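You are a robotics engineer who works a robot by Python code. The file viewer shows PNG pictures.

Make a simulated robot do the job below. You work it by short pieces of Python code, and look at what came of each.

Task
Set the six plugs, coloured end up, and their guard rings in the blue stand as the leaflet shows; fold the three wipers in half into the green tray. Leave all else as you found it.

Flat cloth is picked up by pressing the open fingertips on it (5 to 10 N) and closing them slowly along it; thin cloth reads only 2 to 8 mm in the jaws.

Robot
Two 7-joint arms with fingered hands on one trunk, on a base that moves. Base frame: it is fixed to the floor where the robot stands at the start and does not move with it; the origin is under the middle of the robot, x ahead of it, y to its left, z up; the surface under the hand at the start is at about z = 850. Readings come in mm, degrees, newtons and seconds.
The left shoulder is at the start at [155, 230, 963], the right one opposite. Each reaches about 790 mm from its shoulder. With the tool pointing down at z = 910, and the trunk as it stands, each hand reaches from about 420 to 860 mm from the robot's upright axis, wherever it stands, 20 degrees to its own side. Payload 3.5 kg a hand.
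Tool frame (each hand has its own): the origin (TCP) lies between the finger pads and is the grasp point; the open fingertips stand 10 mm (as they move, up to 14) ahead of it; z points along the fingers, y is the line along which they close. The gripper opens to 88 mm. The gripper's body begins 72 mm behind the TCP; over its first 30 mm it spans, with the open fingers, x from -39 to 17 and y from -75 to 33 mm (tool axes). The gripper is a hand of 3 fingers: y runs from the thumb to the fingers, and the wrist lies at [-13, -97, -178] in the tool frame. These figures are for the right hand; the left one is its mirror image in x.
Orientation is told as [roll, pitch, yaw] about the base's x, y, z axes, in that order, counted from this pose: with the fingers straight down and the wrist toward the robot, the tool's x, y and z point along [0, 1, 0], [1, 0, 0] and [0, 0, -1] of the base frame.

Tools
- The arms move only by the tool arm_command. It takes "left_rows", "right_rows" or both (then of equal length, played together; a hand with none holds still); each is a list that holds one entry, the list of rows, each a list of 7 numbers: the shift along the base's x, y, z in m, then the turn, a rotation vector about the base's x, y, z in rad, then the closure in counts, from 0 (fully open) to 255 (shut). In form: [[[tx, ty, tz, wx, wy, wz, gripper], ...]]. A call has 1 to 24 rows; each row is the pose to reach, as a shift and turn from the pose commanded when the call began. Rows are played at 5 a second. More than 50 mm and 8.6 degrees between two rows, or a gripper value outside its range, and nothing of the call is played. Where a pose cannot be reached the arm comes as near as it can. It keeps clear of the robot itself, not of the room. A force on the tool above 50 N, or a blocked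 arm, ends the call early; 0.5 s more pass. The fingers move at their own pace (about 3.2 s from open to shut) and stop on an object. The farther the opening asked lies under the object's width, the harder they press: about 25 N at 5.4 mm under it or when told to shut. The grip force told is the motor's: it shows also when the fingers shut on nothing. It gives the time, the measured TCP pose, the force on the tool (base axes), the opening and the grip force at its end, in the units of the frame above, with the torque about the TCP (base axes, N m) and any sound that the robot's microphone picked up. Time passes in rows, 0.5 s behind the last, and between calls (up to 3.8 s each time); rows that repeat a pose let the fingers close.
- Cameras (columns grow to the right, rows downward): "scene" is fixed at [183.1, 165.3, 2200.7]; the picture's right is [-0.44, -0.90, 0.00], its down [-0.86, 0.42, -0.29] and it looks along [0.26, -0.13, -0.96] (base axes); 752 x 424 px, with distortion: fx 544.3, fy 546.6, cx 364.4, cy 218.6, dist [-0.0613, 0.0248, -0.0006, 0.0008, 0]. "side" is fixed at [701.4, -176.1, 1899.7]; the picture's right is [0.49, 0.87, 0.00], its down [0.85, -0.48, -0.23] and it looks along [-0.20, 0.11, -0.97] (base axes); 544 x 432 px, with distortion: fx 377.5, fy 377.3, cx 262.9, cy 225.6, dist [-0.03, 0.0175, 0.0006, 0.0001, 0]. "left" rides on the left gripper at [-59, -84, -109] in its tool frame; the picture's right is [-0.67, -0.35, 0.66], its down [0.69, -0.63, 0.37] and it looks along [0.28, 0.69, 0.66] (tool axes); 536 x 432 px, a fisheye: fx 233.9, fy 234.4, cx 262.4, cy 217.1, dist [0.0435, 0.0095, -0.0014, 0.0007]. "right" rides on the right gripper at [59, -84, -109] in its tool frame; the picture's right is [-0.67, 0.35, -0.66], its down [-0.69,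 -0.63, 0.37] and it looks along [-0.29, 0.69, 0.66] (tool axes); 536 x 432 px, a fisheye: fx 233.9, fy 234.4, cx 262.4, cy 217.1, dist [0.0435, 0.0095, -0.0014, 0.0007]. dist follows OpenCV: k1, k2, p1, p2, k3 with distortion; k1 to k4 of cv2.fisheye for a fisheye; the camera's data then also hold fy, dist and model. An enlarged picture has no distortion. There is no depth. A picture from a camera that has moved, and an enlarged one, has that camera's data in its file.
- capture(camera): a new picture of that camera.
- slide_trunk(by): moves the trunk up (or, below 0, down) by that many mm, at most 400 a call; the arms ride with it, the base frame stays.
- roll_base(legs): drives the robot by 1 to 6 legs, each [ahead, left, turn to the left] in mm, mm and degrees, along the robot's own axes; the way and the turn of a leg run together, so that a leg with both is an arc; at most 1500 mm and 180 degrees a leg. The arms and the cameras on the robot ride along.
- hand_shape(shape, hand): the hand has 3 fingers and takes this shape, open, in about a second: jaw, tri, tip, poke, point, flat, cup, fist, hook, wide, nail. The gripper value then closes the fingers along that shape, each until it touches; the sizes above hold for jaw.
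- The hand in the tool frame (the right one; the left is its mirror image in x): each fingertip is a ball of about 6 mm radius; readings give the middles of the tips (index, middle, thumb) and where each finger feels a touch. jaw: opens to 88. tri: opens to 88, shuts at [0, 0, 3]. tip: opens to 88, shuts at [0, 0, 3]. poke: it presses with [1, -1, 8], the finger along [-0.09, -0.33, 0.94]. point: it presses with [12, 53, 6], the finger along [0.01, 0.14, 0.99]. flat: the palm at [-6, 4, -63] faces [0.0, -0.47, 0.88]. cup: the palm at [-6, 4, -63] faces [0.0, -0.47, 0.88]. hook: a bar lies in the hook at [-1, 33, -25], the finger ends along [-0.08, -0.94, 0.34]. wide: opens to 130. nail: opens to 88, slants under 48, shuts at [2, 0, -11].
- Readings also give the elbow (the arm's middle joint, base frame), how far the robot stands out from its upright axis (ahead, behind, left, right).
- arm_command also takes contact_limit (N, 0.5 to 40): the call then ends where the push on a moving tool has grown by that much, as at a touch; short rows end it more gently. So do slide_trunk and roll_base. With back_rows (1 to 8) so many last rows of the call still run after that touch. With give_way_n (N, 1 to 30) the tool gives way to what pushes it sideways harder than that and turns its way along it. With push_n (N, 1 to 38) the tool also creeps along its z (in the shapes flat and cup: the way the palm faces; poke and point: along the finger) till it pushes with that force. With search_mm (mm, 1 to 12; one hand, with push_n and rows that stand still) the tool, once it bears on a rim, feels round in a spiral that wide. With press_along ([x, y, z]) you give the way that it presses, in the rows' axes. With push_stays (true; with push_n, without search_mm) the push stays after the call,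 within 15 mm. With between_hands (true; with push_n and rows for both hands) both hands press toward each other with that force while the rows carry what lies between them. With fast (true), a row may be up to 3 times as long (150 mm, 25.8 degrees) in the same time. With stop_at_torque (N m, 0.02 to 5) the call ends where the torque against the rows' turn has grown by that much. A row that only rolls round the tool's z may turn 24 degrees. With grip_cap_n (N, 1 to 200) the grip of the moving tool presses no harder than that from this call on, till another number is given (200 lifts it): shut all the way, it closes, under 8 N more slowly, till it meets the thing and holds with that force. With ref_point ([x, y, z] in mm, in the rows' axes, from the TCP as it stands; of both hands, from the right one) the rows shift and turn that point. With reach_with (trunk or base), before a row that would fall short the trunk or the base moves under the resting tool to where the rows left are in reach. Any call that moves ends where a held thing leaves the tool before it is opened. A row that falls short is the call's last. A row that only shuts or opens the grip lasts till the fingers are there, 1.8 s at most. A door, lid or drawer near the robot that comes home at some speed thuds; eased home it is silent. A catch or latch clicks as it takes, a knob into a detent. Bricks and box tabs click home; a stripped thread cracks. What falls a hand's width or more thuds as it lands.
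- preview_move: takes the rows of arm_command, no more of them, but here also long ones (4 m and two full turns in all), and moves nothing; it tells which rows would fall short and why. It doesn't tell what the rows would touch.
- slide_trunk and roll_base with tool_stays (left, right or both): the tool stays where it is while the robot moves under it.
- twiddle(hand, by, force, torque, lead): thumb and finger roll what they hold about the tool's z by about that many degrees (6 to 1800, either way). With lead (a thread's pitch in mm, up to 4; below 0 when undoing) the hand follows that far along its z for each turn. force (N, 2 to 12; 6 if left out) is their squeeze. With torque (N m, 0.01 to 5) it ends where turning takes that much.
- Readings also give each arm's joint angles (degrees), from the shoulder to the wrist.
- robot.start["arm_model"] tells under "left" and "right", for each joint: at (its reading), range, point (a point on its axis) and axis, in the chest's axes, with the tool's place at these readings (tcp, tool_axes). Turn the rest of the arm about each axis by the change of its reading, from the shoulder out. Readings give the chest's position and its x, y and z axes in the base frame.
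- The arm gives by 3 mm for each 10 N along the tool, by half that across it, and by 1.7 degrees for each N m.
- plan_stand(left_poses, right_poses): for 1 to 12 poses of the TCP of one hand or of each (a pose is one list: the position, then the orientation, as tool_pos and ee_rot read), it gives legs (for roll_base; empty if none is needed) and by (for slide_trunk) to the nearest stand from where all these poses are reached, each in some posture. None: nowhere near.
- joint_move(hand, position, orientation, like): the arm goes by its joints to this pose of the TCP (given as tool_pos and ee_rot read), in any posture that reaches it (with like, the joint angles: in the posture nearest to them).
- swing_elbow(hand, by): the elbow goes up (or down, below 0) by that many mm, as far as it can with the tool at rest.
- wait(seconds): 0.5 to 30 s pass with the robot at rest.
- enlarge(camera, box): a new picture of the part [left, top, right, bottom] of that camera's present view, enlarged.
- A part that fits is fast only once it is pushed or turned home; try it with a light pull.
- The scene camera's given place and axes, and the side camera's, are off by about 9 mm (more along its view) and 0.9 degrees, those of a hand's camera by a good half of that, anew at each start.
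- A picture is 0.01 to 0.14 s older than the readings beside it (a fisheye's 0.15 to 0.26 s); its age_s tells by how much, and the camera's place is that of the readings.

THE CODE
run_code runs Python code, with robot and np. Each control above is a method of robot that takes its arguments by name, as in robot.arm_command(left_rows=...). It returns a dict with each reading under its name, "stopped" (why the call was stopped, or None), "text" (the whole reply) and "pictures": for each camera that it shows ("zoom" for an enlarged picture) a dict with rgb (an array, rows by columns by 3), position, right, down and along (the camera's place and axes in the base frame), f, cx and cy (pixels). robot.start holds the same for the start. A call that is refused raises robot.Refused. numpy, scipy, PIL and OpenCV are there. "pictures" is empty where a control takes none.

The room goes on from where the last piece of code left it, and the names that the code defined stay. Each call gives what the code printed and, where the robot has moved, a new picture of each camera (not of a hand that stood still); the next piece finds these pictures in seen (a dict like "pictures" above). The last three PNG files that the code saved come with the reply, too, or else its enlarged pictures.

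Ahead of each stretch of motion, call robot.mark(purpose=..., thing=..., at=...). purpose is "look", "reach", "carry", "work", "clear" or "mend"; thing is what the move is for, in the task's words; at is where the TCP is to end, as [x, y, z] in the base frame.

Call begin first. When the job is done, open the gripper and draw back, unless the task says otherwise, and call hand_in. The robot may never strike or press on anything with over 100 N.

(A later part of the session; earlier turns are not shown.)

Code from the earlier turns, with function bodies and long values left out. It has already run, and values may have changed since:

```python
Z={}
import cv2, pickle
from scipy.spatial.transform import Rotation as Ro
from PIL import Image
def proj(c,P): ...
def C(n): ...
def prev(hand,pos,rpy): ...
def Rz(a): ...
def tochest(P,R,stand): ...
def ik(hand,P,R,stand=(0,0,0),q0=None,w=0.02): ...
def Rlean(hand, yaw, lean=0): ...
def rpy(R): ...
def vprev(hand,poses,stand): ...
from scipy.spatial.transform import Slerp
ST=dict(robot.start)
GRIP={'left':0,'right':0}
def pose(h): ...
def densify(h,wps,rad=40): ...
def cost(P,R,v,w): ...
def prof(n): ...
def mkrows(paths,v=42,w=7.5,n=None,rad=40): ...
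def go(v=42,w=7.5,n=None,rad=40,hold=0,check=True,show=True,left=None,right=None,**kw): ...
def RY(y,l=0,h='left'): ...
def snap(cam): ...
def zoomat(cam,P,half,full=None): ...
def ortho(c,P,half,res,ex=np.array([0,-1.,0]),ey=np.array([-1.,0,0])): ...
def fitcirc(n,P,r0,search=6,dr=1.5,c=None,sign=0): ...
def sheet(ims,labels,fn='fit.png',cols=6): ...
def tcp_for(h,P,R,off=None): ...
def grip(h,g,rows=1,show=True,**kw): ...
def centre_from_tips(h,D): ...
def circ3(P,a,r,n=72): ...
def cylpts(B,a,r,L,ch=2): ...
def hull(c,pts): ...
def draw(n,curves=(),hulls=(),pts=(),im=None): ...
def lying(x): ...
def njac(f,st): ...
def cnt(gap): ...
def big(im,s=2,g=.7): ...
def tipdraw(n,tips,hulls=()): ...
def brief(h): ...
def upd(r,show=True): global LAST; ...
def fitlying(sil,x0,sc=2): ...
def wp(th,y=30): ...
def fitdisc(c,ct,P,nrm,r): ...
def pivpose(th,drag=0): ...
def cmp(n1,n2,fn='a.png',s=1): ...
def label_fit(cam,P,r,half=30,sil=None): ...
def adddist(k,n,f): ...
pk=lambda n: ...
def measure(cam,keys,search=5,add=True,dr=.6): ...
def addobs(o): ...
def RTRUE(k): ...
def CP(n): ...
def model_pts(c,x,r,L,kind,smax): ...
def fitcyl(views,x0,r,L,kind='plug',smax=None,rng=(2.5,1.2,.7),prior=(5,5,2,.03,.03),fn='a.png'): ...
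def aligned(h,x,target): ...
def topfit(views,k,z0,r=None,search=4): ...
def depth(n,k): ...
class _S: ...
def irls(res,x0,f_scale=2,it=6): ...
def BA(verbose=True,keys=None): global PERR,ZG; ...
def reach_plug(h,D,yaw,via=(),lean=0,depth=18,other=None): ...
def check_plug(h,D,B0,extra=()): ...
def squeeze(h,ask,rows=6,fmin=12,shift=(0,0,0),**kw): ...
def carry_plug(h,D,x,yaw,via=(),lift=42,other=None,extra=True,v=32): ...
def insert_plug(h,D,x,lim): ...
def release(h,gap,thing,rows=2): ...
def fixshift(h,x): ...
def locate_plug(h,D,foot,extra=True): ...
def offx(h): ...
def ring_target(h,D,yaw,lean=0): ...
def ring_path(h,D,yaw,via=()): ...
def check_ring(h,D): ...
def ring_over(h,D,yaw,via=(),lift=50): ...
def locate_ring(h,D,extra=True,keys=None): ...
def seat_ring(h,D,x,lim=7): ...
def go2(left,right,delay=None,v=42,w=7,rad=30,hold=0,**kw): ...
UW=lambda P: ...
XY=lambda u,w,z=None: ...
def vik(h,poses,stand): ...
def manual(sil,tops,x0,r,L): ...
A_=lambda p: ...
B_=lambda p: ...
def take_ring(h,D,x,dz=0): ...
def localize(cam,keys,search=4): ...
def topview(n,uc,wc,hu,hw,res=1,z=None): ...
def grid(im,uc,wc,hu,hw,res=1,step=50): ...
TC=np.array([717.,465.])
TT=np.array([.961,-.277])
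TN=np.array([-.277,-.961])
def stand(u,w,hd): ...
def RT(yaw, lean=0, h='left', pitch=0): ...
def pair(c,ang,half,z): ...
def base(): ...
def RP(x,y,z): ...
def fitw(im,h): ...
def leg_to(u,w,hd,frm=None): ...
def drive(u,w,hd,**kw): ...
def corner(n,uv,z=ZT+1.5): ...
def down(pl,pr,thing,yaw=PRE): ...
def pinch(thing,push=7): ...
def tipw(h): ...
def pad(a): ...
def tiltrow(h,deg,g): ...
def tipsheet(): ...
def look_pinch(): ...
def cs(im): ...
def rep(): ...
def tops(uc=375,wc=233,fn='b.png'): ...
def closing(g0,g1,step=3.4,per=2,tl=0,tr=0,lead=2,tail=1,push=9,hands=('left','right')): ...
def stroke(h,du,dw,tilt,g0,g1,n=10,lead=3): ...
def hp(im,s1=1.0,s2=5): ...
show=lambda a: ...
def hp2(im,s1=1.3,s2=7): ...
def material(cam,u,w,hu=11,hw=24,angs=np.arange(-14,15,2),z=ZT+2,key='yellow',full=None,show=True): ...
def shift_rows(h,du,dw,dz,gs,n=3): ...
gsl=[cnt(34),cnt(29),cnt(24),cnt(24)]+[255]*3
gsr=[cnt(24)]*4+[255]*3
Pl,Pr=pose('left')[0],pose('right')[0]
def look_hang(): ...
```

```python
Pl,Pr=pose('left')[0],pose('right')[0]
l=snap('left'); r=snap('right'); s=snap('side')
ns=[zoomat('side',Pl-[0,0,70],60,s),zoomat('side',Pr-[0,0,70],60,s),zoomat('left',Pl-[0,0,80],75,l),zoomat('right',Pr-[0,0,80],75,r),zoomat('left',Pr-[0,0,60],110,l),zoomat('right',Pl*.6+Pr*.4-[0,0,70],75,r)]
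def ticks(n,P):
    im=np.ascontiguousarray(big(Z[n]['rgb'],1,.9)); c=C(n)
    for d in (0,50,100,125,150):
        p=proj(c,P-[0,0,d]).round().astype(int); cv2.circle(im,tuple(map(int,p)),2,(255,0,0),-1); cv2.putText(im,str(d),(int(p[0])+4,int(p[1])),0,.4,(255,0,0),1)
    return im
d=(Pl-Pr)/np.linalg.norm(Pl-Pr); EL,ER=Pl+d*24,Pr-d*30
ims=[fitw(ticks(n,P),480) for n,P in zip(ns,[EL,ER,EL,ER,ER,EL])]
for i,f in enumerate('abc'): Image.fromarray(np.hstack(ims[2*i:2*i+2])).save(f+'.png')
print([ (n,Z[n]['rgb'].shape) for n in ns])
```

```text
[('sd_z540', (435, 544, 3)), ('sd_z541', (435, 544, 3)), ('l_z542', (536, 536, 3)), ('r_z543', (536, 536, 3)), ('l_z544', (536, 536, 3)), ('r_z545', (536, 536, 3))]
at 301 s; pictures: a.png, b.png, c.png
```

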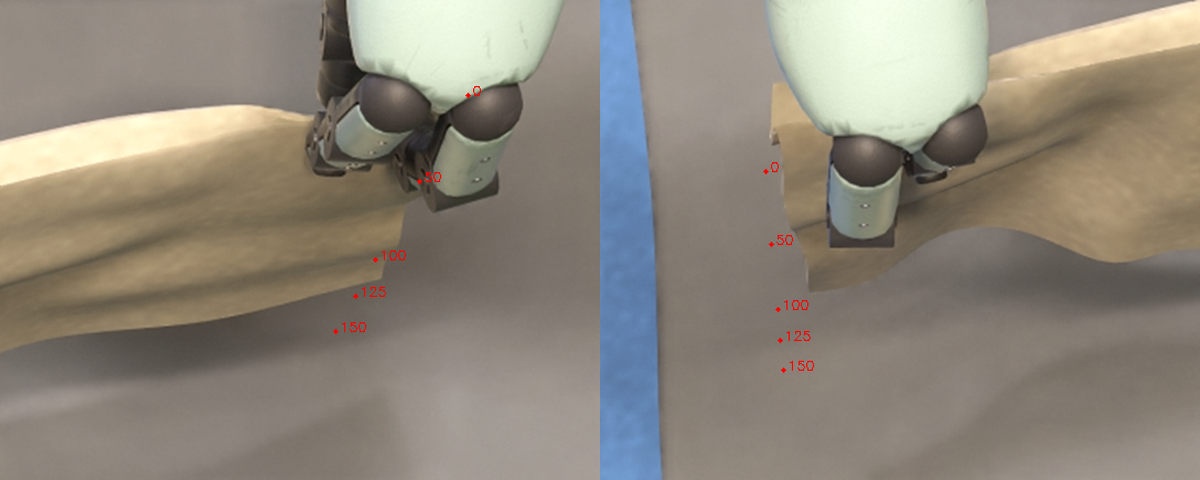

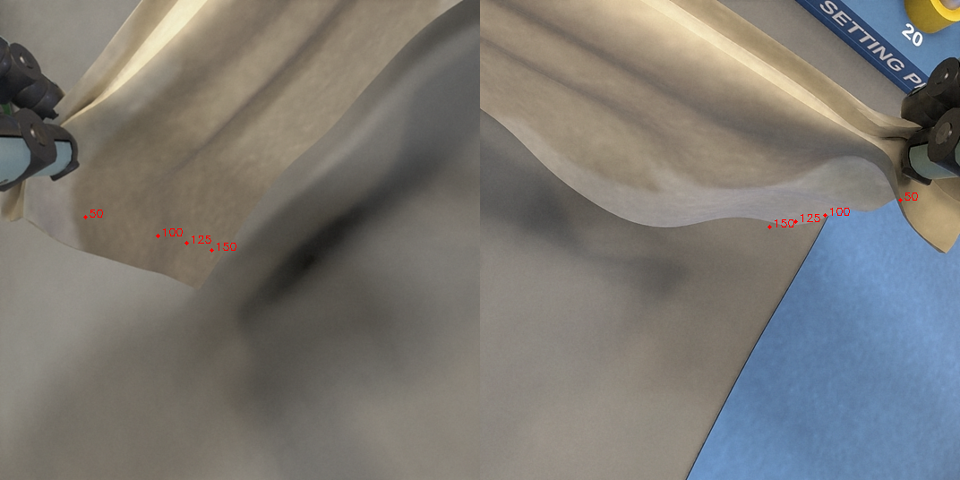

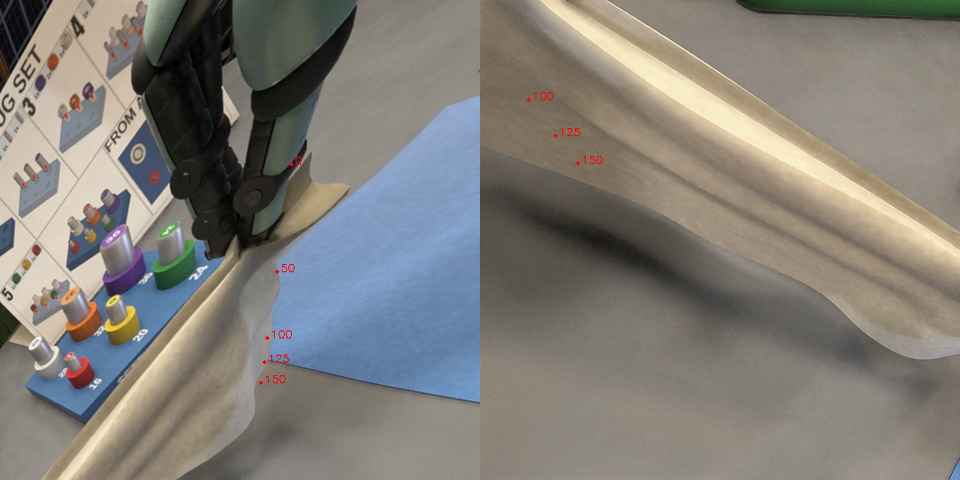

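```python
robot.mark(purpose='carry',thing='yellow wiper',at=list(pair(TC-50*TN,74,95,872)[0]))
drive(0,335,21)
def pair_path(c1,a1,z1,half,n,Rl1,Rr1,zmid=0):
    """rigid move of the pair: returns dense waypoint lists"""
    Pl,Rl=pose('left'); Pr,Rr=pose('right'); a,b=UW(Pl),UW(Pr); c0=(a+b)/2; d=a-b; a0=np.degrees(np.arctan2(-d[0],d[1])); h0=np.linalg.norm(d)/2; z0=(Pl[2]+Pr[2])/2
    sl=Slerp([0,1],Ro.from_matrix([Rl,Rl1])); sr=Slerp([0,1],Ro.from_matrix([Rr,Rr1])); L=[];R=[]
    for f in prof(n)[0]:
        pl,pr=pair(c0+(np.array(c1)-c0)*f,a0+(a1-a0)*f,h0+(half-h0)*f,z0+(z1-z0)*f+zmid*np.sin(np.pi*f))
        L.append((pl,sl(min(f,1)).as_matrix())); R.append((pr,sr(min(f,1)).as_matrix()))
    return L,R
def torows(h,ps,g=None):
    P0,R0=pose(h); return [[*map(float,(p[0]-P0)/1000),*map(float,Ro.from_matrix(p[1]@R0.T).as_rotvec()),int(p[2] if len(p)>2 else GRIP[h])] for p in ps]
def play(L,R,dry=False,**kw):
    rows={'left_rows':[torows('left',L)],'right_rows':[torows('right',R)]}
    t=robot.preview_move(**rows)['text']
    if dry or 'every row is in reach' not in t: print('preview:',t[:700]); return False
    upd(robot.arm_command(**rows,**kw)); GRIP['left']=rows['left_rows'][0][-1][6]; GRIP['right']=rows['right_rows'][0][-1][6]; return True
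for yl,yr,pr_ in [(50,32,15),(50,35,20),(55,38,25)]:
    Rl1,Rr1=RT(yl,8,'left',0),RT(yr,0,'right',pr_)
    L,R=pair_path(TC+60*TN-3*TT,74,1025,95,10,Rl1,Rr1,8)
    for s,z in [(60,990),(20,945),(-20,905),(-50,872),(-70,880)]:
        pl,pr=pair(TC+s*TN-3*TT,74,95,z); L.append((pl,Rl1)); R.append((pr,Rr1))
    print(yl,yr,pr_); play(L,R,dry=True)
```

```text
leg [117.3  81.8  21. ] -> stand [  4.85 340.36] 20.5 stopped None t 303.3
left [435.91 590.03] 1020.4 gap 0.0 F [-0.6, -0.6, -1.3]
right [520.2 417.9] 1020.0 gap 0.0 F [0.0, 2.0, -0.3]
50 32 15
preview: every row is in reach
left fingertips at the last pose, as now bent (base frame): [[808.0, 289.0, 876.0], [797.0, 303.0, 873.0], [794.0, 287.0, 876.0]]
right fingertips at the last pose, as now bent (base frame): [[954.0, 185.0, 877.0], [958.0, 170.0, 876.0], [947.0, 175.0, 874.0]]
50 35 20
preview: every row is in reach
left fingertips at the last pose, as now bent (base frame): [[808.0, 289.0, 876.0], [797.0, 303.0, 873.0], [794.0, 287.0, 876.0]]
right fingertips at the last pose, as now bent (base frame): [[954.0, 185.0, 877.0], [958.0, 170.0, 876.0], [948.0, 175.0, 874.0]]
55 38 25
preview: every row is in reach
left fingertips at the last pose, as now bent (base frame): [[808.0, 290.0, 876.0], [796.0, 302.0, 873.0], [795.0, 287.0, 876.0]]
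right fingertips at the last pose, as now bent (base frame): [[954.0, 185.0, 877.0], [959.0, 171.0, 877.0], [949.0, 175.0, 874.0]]
at 304 s; pictures: scene, right, left, side
```

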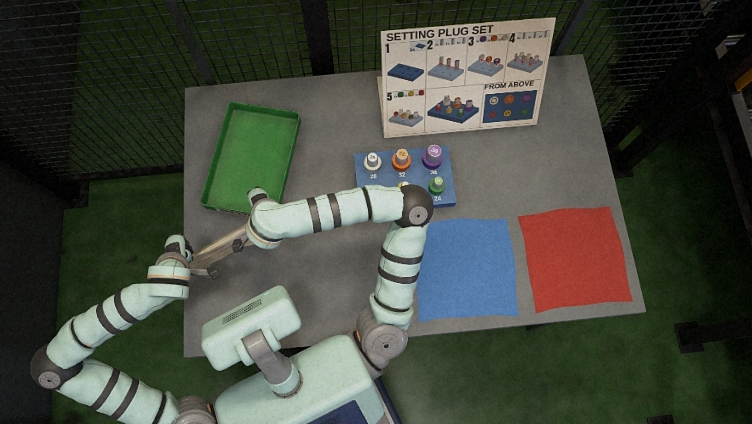

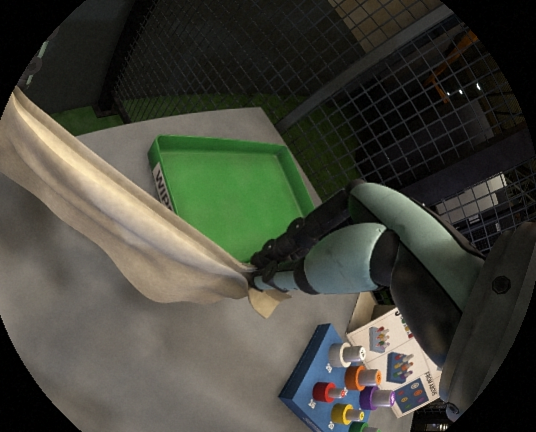

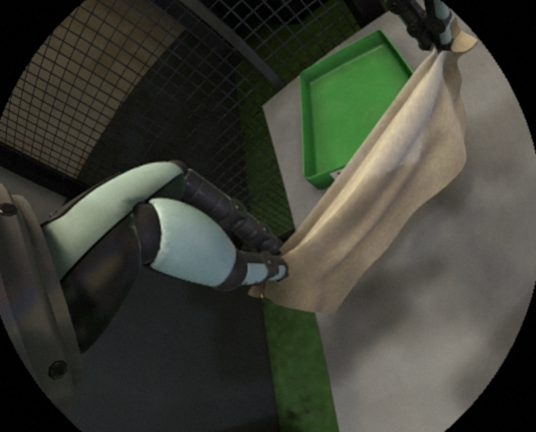

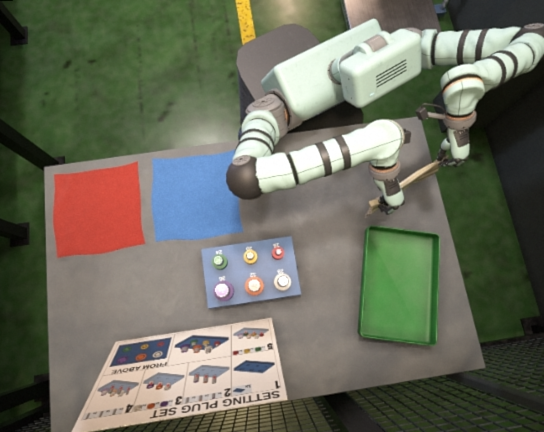

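```python
l=snap('left'); r=snap('right')
print('left cam FL',corner(l,(301,70),893),'FR',corner(l,(380,30),893),'NL',corner(l,(305,179),893)); print('right cam NL',corner(r,(157,135),893),'FL',corner(r,(287,144),893))
Rl1,Rr1=RT(52,8,'left',0),RT(34,0,'right',16)
L,R=pair_path(TC+58*TN-3*TT,74,1015,95,13,Rl1,Rr1,20)
play(L+[L[-1]]*3,R+[R[-1]]*3); rep(); print(UW(ST['right_elbow']),ST['right_elbow'][2],UW(ST['left_elbow']),ST['left_elbow'][2],ST['right_joint angles'],ST['left_joint angles'])
look_hang()
```

```text
left cam FL [896.7 511.1] FR [826.2 332.9] NL [602.  598.9]
right cam NL [603.7 599.8] FL [892.7 522. ]
left [606.8 436.9] 1014.5 rot [-8.1, -0.2, 30.9] F [0.5, 2.5, -0.7] load at y=-15 gap 0.0 grip 7.8 [[-5.2, 6.0, 3.6], [10.8, 0.6, 4.1], [-1.7, -7.8, 4.6]] None
right [789.3 384.7] 1014.5 rot [0.2, -15.8, 13.0] F [0.3, -0.8, 0.8] load at y=-145 gap 0.0 grip 8.4 [[5.4, 2.5, 3.5], [-8.3, 2.6, 5.3], [-1.4, -5.9, 3.6]] None
309.7 None
[482.61  87.79] 1099.0 [316.86 586.53] 1132.0 [140.3, 71.1, -96.6, 74.7, -99.8, 59.4, -171.8] [152.6, 17.5, -86.8, 55.3, 131.1, -121.5, 141.7]
at 310 s; pictures: scene, right, left, side, a.png
```

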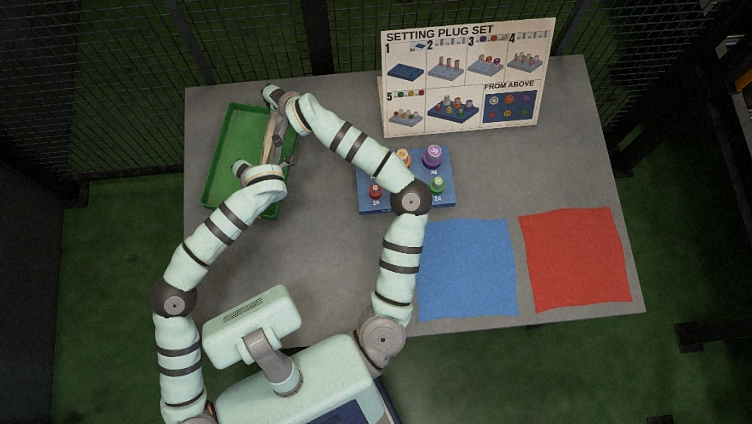

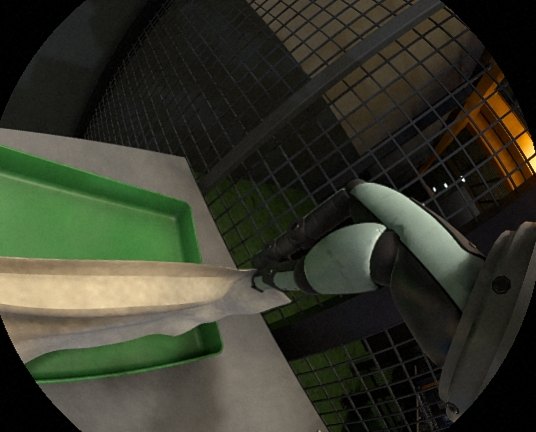

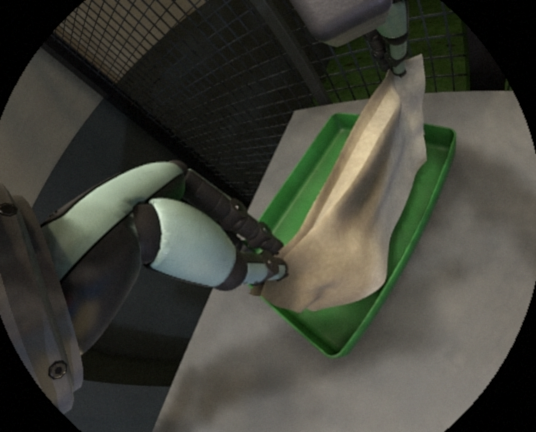

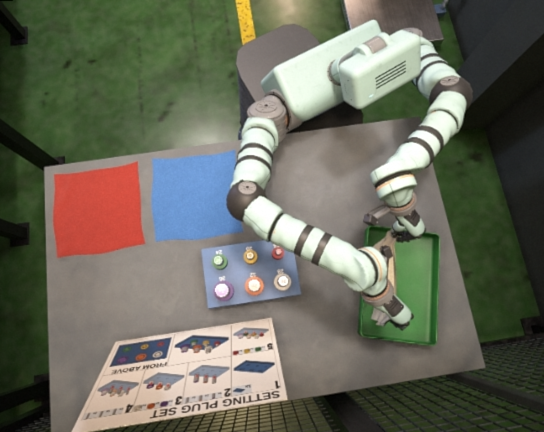

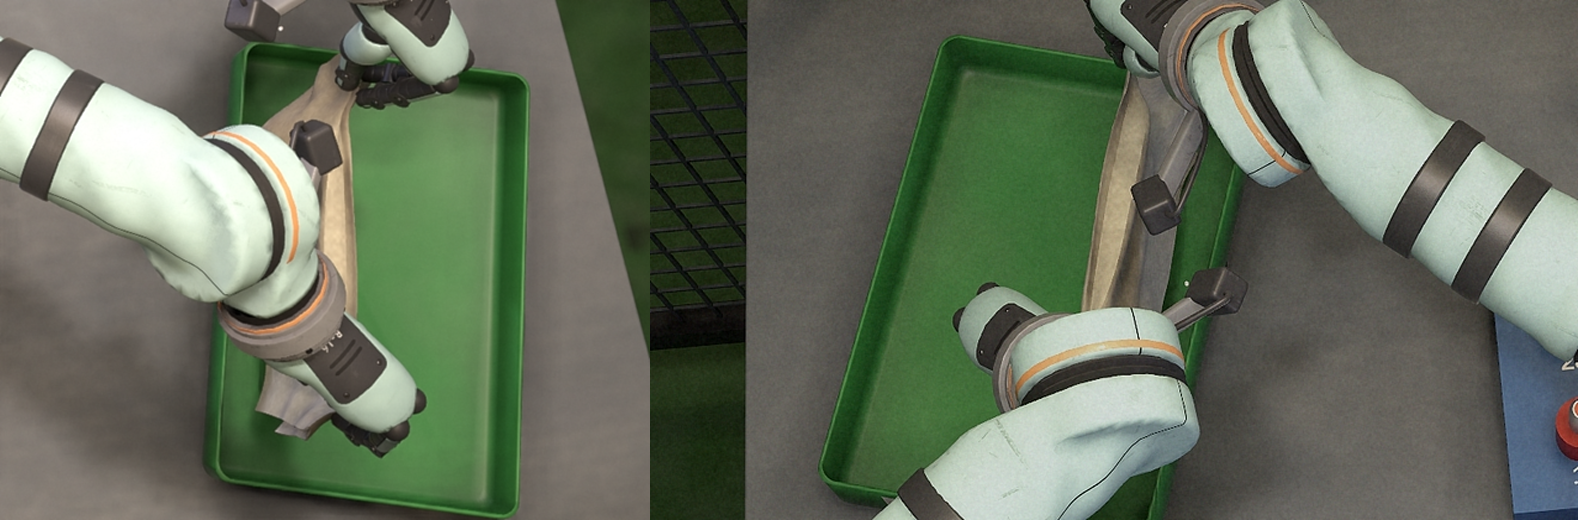

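```python
robot.mark(purpose='work',thing='yellow wiper (fold into the green tray)',at=list(pair(TC-50*TN,74,95,873)[0]))
def lay_rows(pts,n,Rl,Rr,half=95,t=-3,ang=74):
    pts=np.array(pts,float); s=np.concatenate([[0],np.cumsum(np.linalg.norm(np.diff(pts,axis=0),axis=1))]); L=[];R=[]
    for f in prof(n)[0]*s[-1]:
        pl,pr=pair(TC+np.interp(f,s,pts[:,0])*TN+t*TT,ang,half,np.interp(f,s,pts[:,1])); L.append((pl,Rl)); R.append((pr,Rr))
    return L,R
L,R=lay_rows([(58,1015),(52,992),(30,965),(0,932)],7,Rl1,Rr1)
play(L+[L[-1]]*2,R+[R[-1]]*2); rep(); print(ST['right_elbow'],ST['right_joint angles'])
def look_tray(fn='a.png'):
    ns=[zoomat('side',XY(*TC,870),175),zoomat('scene',XY(*TC,870),175)]
    Image.fromarray(np.hstack([fitw(big(Z[n]['rgb'],1,.85),520) for n in ns])).save(fn)
look_tray()
```

```text
left [623.  492.4] 932.5 rot [-7.6, 0.1, 31.0] F [-1.8, 1.1, 0.7] load at y=70 gap 0.0 grip 7.7 [[-5.2, 6.0, 3.6], [10.8, 0.6, 4.1], [-1.7, -7.8, 4.6]] None
right [805.2 440. ] 932.2 rot [0.0, -16.2, 13.0] F [-2.7, -1.0, 3.2] load at y=-13 gap 0.0 grip 8.3 [[5.4, 2.5, 3.5], [-8.3, 2.6, 5.3], [-1.4, -5.9, 3.6]] None
312.0 None
[518.0, -65.0, 1069.0] [131.8, 63.3, -97.2, 73.9, -106.7, 49.2, -158.4]
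at 312 s; pictures: scene, right, left, side, a.png
```

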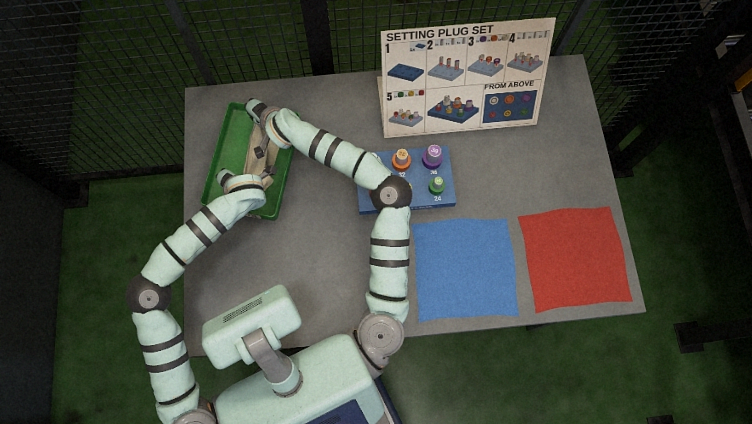

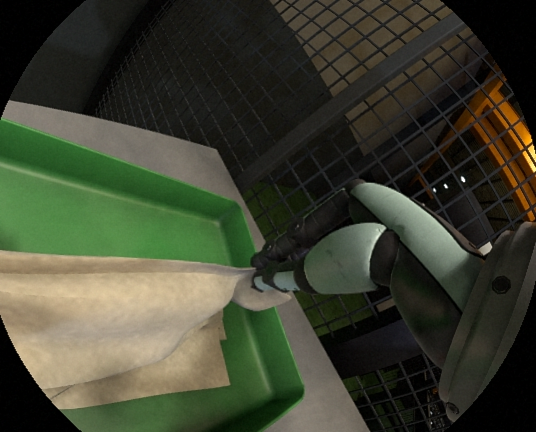

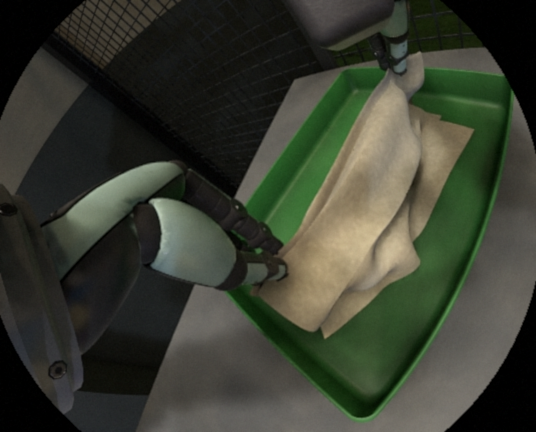

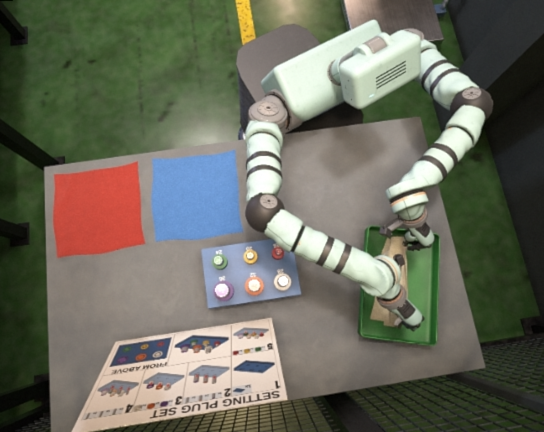

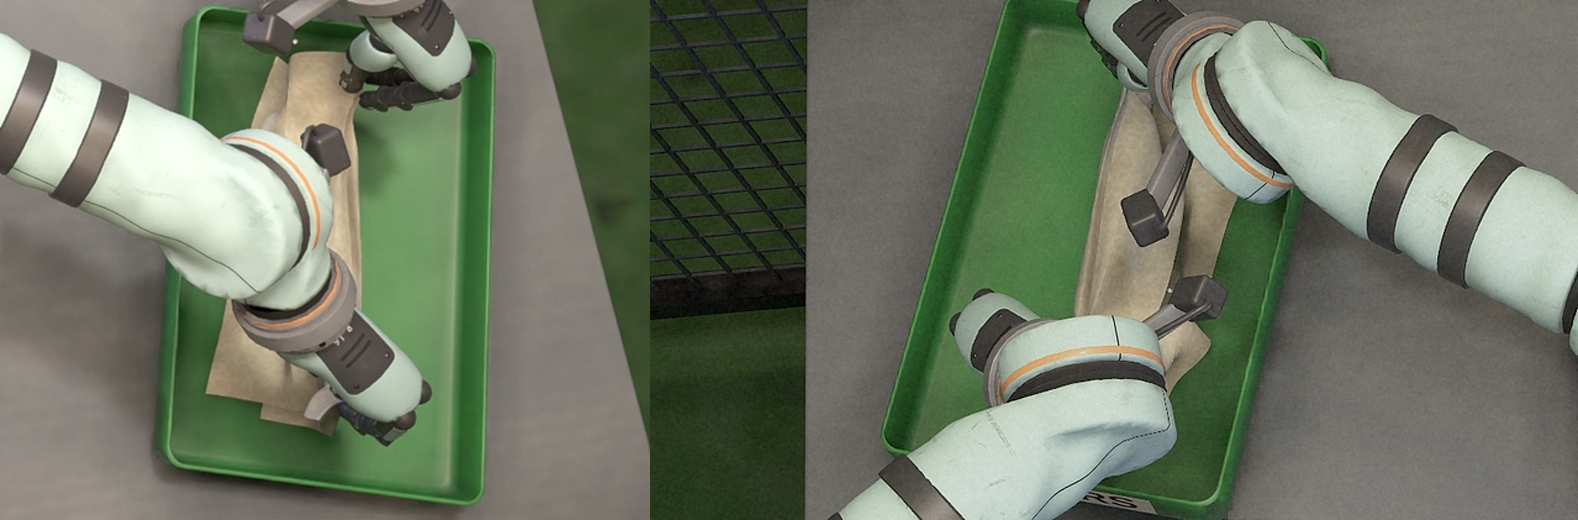

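```python
def ts(P): d=UW(P)-TC; return np.array([d@TT,d@TN]).round(1)
ET=XY(*TT,0); EN=XY(*TN,0)
def trayview(n,z=858,res=.6):
    im=np.ascontiguousarray(ortho(C(n),XY(*TC,z),(115,165),res,ex=EN,ey=-ET)).copy()
    for s in range(-100,101,25):
        c=int(round((s+115)/res)); cv2.line(im,(c,0),(c,8),(255,255,0),1); cv2.putText(im,str(s),(c-12,20),0,.35,(255,255,0),1)
    for t in range(-150,151,50):
        rr=int(round((165-t)/res)); cv2.line(im,(0,rr),(8,rr),(255,255,0),1); cv2.putText(im,str(t),(10,rr+4),0,.35,(255,255,0),1)
    return im
def trayviews(z=858,cams=('left','right','side','scene'),fn='b.png'):
    ns=[snap(c) if c in('left','right') else zoomat(c,XY(*TC,870),175) for c in cams]
    Image.fromarray(np.hstack([big(trayview(n,z),1,.85) for n in ns])).save(fn)
trayviews()
```

```text
at 312 s; pictures: b.png
```

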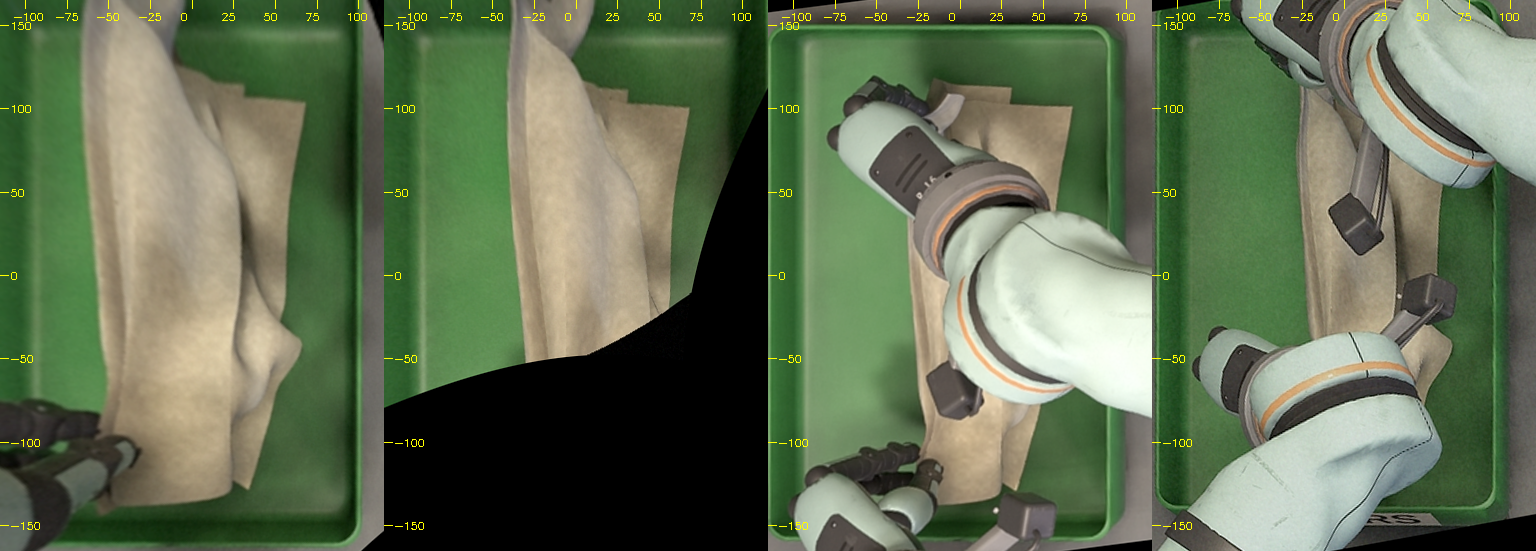

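```python
robot.mark(purpose='mend',thing='yellow wiper (fold into the green tray)',at=list(pair(TC-48*TN,74,95,873)[0]))
def comb_rows(pts,n,half=95,t=0,ang=74,rad=14):
    """pts: (s, z, right yaw, right pitch, left yaw); corners rounded"""
    pts=np.array(pts,float); s=np.concatenate([[0],np.cumsum(np.linalg.norm(np.diff(pts[:,:2],axis=0),axis=1))])
    tt=np.linspace(0,s[-1],400); D=np.stack([np.interp(tt,s,pts[:,i]) for i in range(5)],1)
    k=max(1,int(rad/(tt[1]))); ext=np.vstack([2*D[0]-D[k:0:-1],D,2*D[-1]-D[-2:-k-2:-1]]); D=np.stack([np.convolve(ext[:,i],np.ones(2*k+1)/(2*k+1),'valid') for i in range(5)],1)
    L=[];R=[]
    for f in prof(n)[0]:
        p=D[int(round(f*399))]; pl,pr=pair(TC+p[0]*TN+t*TT,ang,half,p[1]); L.append((pl,RT(p[4],8,'left',0))); R.append((pr,RT(p[2],0,'right',p[3])))
    return L,R
L,R=comb_rows([(0,932,34,16,52),(40,1000,33,18,52),(70,1035,30,20,52),(112,1035,26,22,52),(128,1005,26,22,52),(124,985,27,22,52)],12)
ok=play(L+[L[-1]]*2,R+[R[-1]]*2)
if ok: rep(); print(ST['right_elbow'],ST['right_joint angles'],ST['left_joint angles']); look_tray()
```

```text
preview: left hand would fall short: row 8, 9, 10, 11, 12, 13, 14 (row 8: the arm would meet the robot's body; short by 19.0 mm and 0.0 degrees; no clear posture reaches the last pose from here; it does with the base 0.0 mm ahead and -100.0 to the left; it does with the tool turned by [-4.0, -14.0, 2.0] degrees about the base axes; with reach_with the robot looks for a place from which the rows are in reach)
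left fingertips at the last pose, as now bent (base frame): [[693.0, 132.0, 981.0], [681.0, 144.0, 978.0], [679.0, 130.0, 981.0]]
right fingertips at the last pose, as now bent (base frame): [[841.0, 27.0, 983.0], [843.0, 12.0, 982.0], [833.0, 18.0, 979.0]]
at 312 s; pictures: scene, side
```

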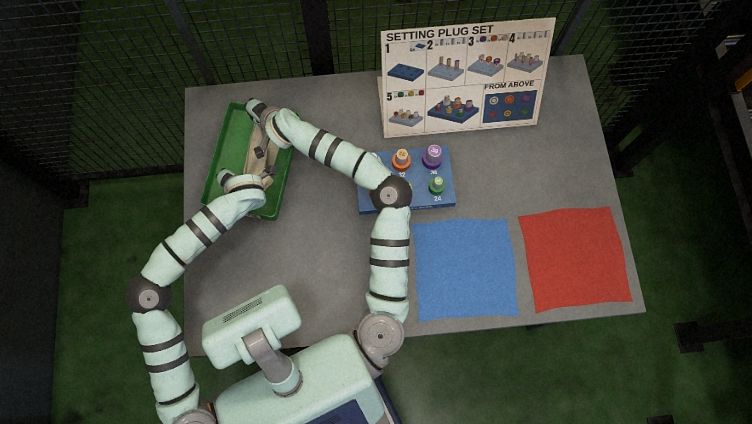

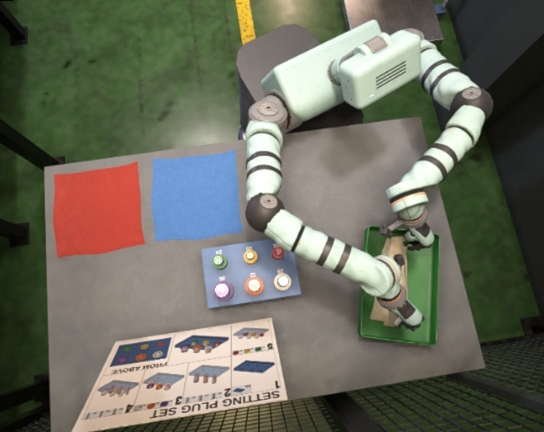

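```python
for yl in (44,38,30):
    L,R=comb_rows([(0,932,34,16,52),(40,1000,33,18,50),(70,1035,30,20,(50+yl)/2),(112,1035,26,22,yl),(126,1005,26,22,yl),(122,985,27,22,yl)],12)
    print(yl); play(L,R,dry=True)
```

```text
44
preview: every row is in reach
left fingertips at the last pose, as now bent (base frame): [[693.0, 133.0, 981.0], [683.0, 147.0, 978.0], [680.0, 132.0, 981.0]]
right fingertips at the last pose, as now bent (base frame): [[842.0, 28.0, 983.0], [844.0, 13.0, 982.0], [834.0, 19.0, 979.0]]
38
preview: every row is in reach
left fingertips at the last pose, as now bent (base frame): [[693.0, 132.0, 981.0], [684.0, 147.0, 978.0], [679.0, 133.0, 981.0]]
right fingertips at the last pose, as now bent (base frame): [[842.0, 28.0, 983.0], [844.0, 13.0, 982.0], [834.0, 19.0, 979.0]]
30
preview: every row is in reach
left fingertips at the last pose, as now bent (base frame): [[692.0, 131.0, 981.0], [686.0, 147.0, 978.0], [679.0, 134.0, 981.0]]
right fingertips at the last pose, as now bent (base frame): [[842.0, 28.0, 983.0], [844.0, 13.0, 982.0], [834.0, 19.0, 979.0]]
at 312 s; pictures: scene, side
```

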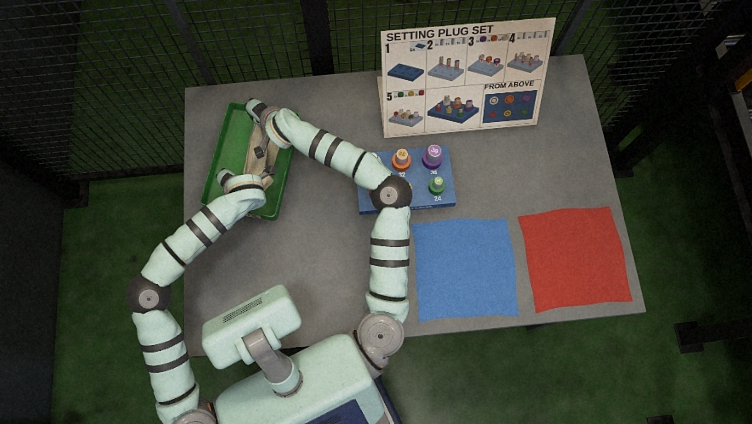

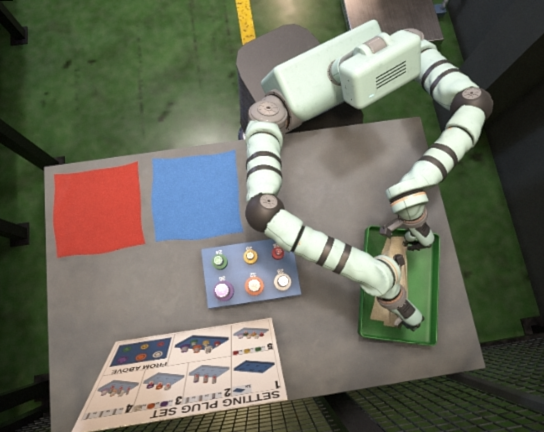

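```python
yl=40
L,R=comb_rows([(0,932,34,16,52),(40,1000,33,18,50),(70,1035,30,20,45),(112,1035,26,22,yl),(126,1005,26,22,yl),(122,985,27,22,yl)],11)
ok=play(L,R)
if ok:
    L,R=comb_rows([(122,985,27,22,yl),(92,955,30,20,44),(40,922,35,17,52),(-20,898,38,16,56),(-46,876,38,16,56)],13)
    ok=play(L+[L[-1]]*2,R+[R[-1]]*2)
rep(); print(ST['right_elbow'],ST['right_joint angles'],ST['left_joint angles']); look_tray(); trayviews()
```

```text
left [638.1 535.9] 876.3 rot [-8.1, 0.0, 35.0] F [-1.0, 0.7, 0.7] load at y=-118 gap 0.0 grip 8.4 [[-5.2, 6.0, 3.6], [10.8, 0.6, 4.1], [-1.7, -7.8, 4.6]] None
right [821.6 483.4] 875.9 rot [-0.2, -16.6, 17.1] F [-2.4, -1.3, 3.0] load at y=-25 gap 0.0 grip 8.2 [[5.4, 2.5, 3.5], [-8.3, 2.6, 5.3], [-1.4, -5.9, 3.6]] None
318.0 None
[548.0, -32.0, 1035.0] [123.9, 54.4, -95.2, 64.6, -104.3, 41.4, -161.2] [136.7, 29.1, -93.1, 73.5, 112.7, -105.9, 144.6]
at 318 s; pictures: scene, right, left, side, a.png, b.png
```

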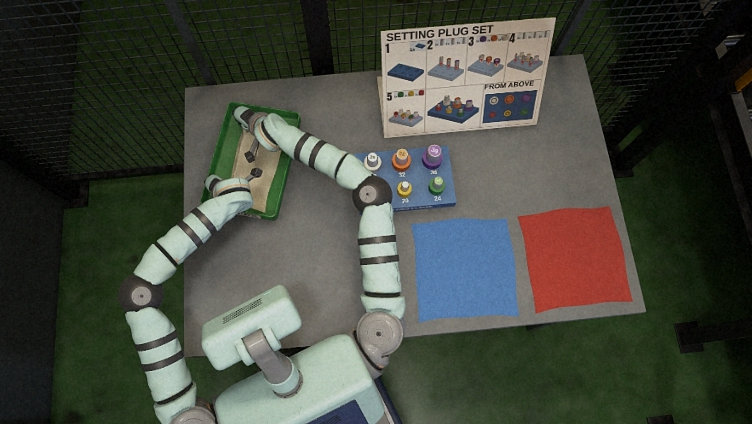

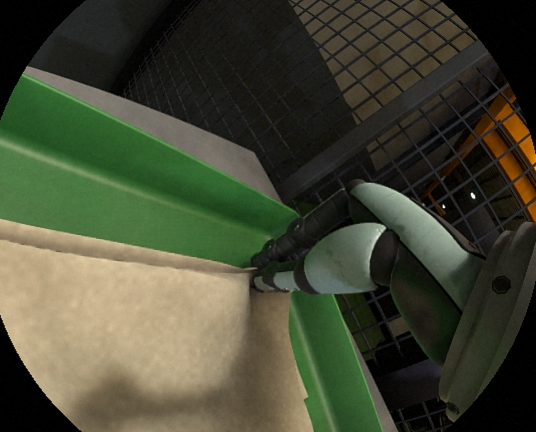

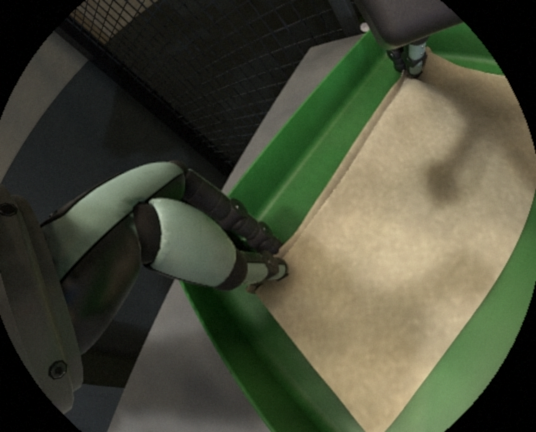

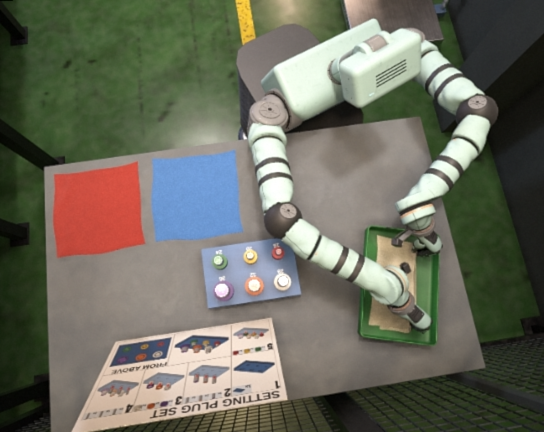

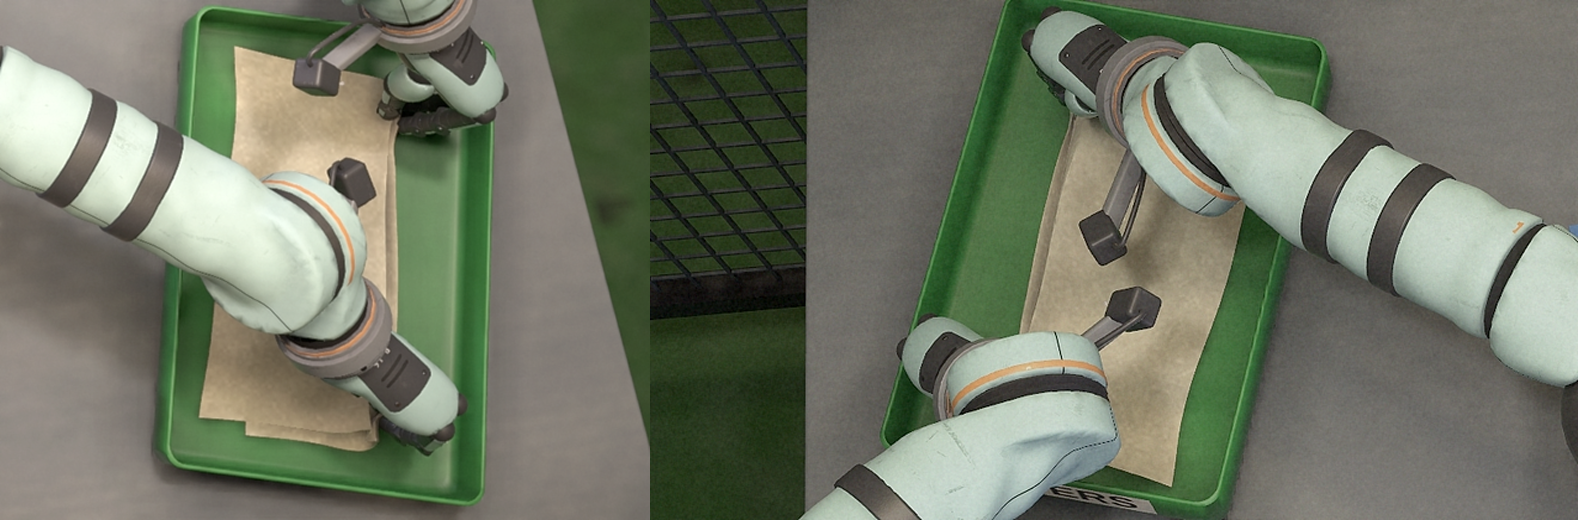

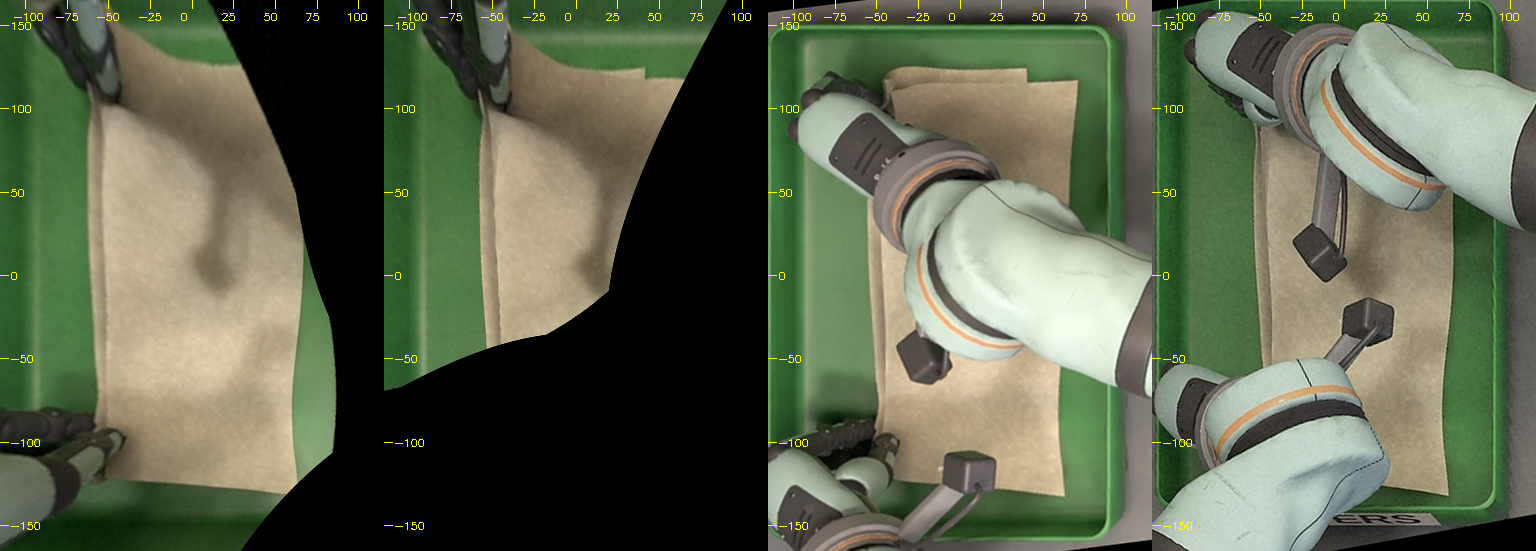

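```python
def TS(t,s,z): return XY(*(TC+t*TT+s*TN),z)
l=snap('left'); r=snap('right')
ns=[zoomat('left',TS(-120,25,858),50,l),zoomat('scene',TS(-115,25,858),55),zoomat('side',TS(-115,25,858),55),zoomat('side',TS(115,10,858),65),zoomat('right',TS(115,0,860),55,r),zoomat('left',TS(40,-45,865),60,l)]
ims=[fitw(cs(big(Z[n]['rgb'],1,1)),420) for n in ns]
Image.fromarray(np.hstack(ims[:3])).save('a.png'); Image.fromarray(np.hstack(ims[3:])).save('b.png')
```

```text
at 318 s; pictures: a.png, b.png
```

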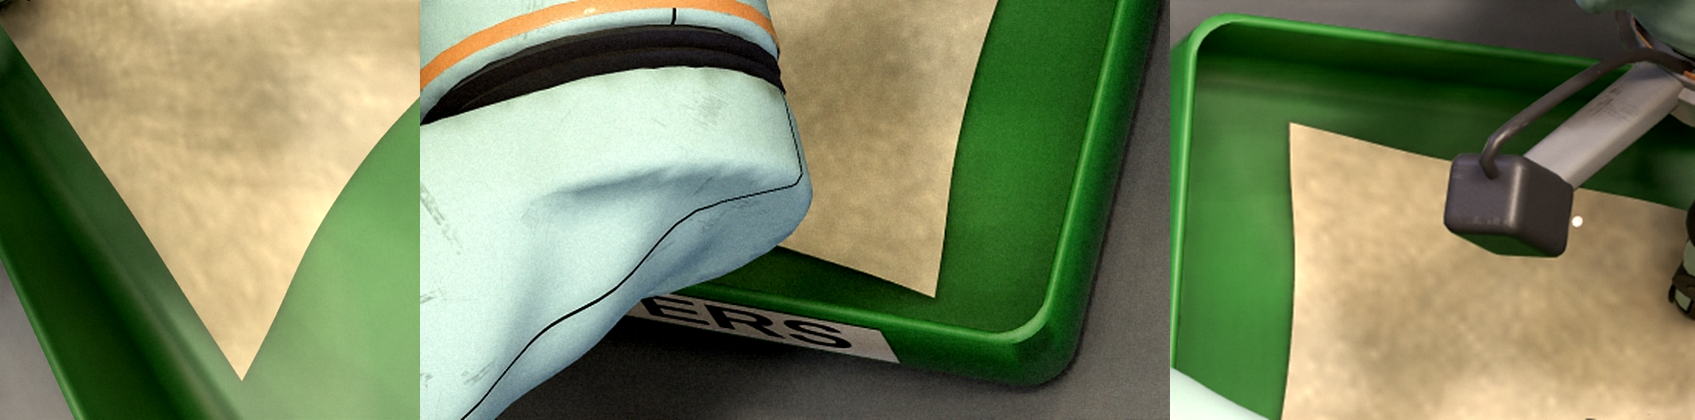

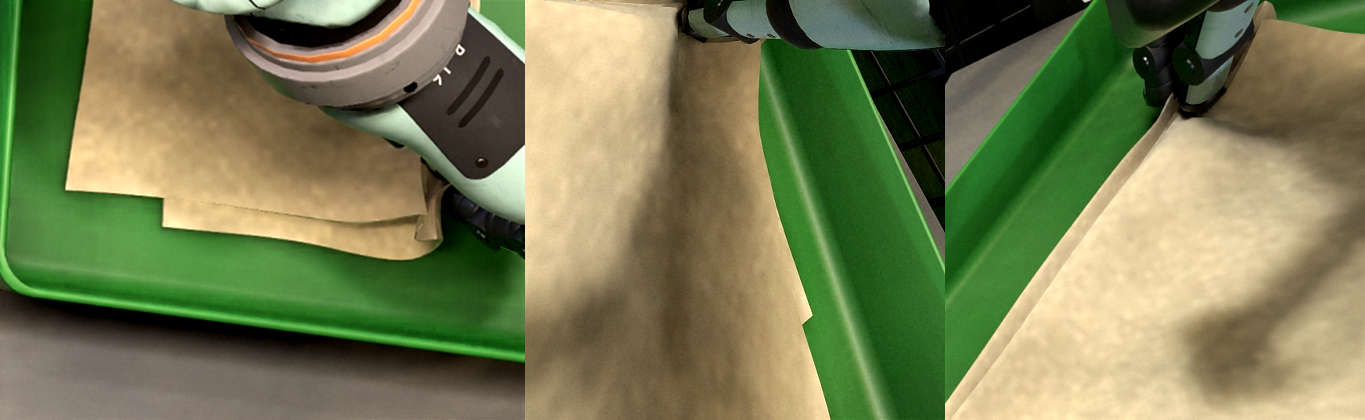

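```python
A=[(-46,876,38,16,56),(-50,950,38,20,56),(-70,1030,38,24,56),(-120,1030,38,27,56),(-132,1005,38,27,56),(-126,985,38,27,56)]
B=[(-126,985,38,27,56),(-92,955,38,23,56),(-40,922,36,17,56),(20,898,33,13,54),(44,876,32,12,52)]
L,R=comb_rows(A,11); L2,R2=comb_rows(B,13)
play(L+L2,R+R2,dry=True)
```

```text
preview: right hand would fall short: row 6, 7, 8, 9, 10, 11, 12 (row 6: joint 7 at its end (1 is at the shoulder); short by 24.0 mm and 1.0 degrees; another posture of the arm reaches the last pose; with reach_with the robot looks for a place from which the rows are in reach)
left fingertips at the last pose, as now bent (base frame): [[741.0, 196.0, 873.0], [729.0, 208.0, 869.0], [728.0, 193.0, 872.0]]
right fingertips at the last pose, as now bent (base frame): [[888.0, 91.0, 873.0], [891.0, 76.0, 872.0], [880.0, 82.0, 871.0]]
at 318 s; pictures: scene, side
```

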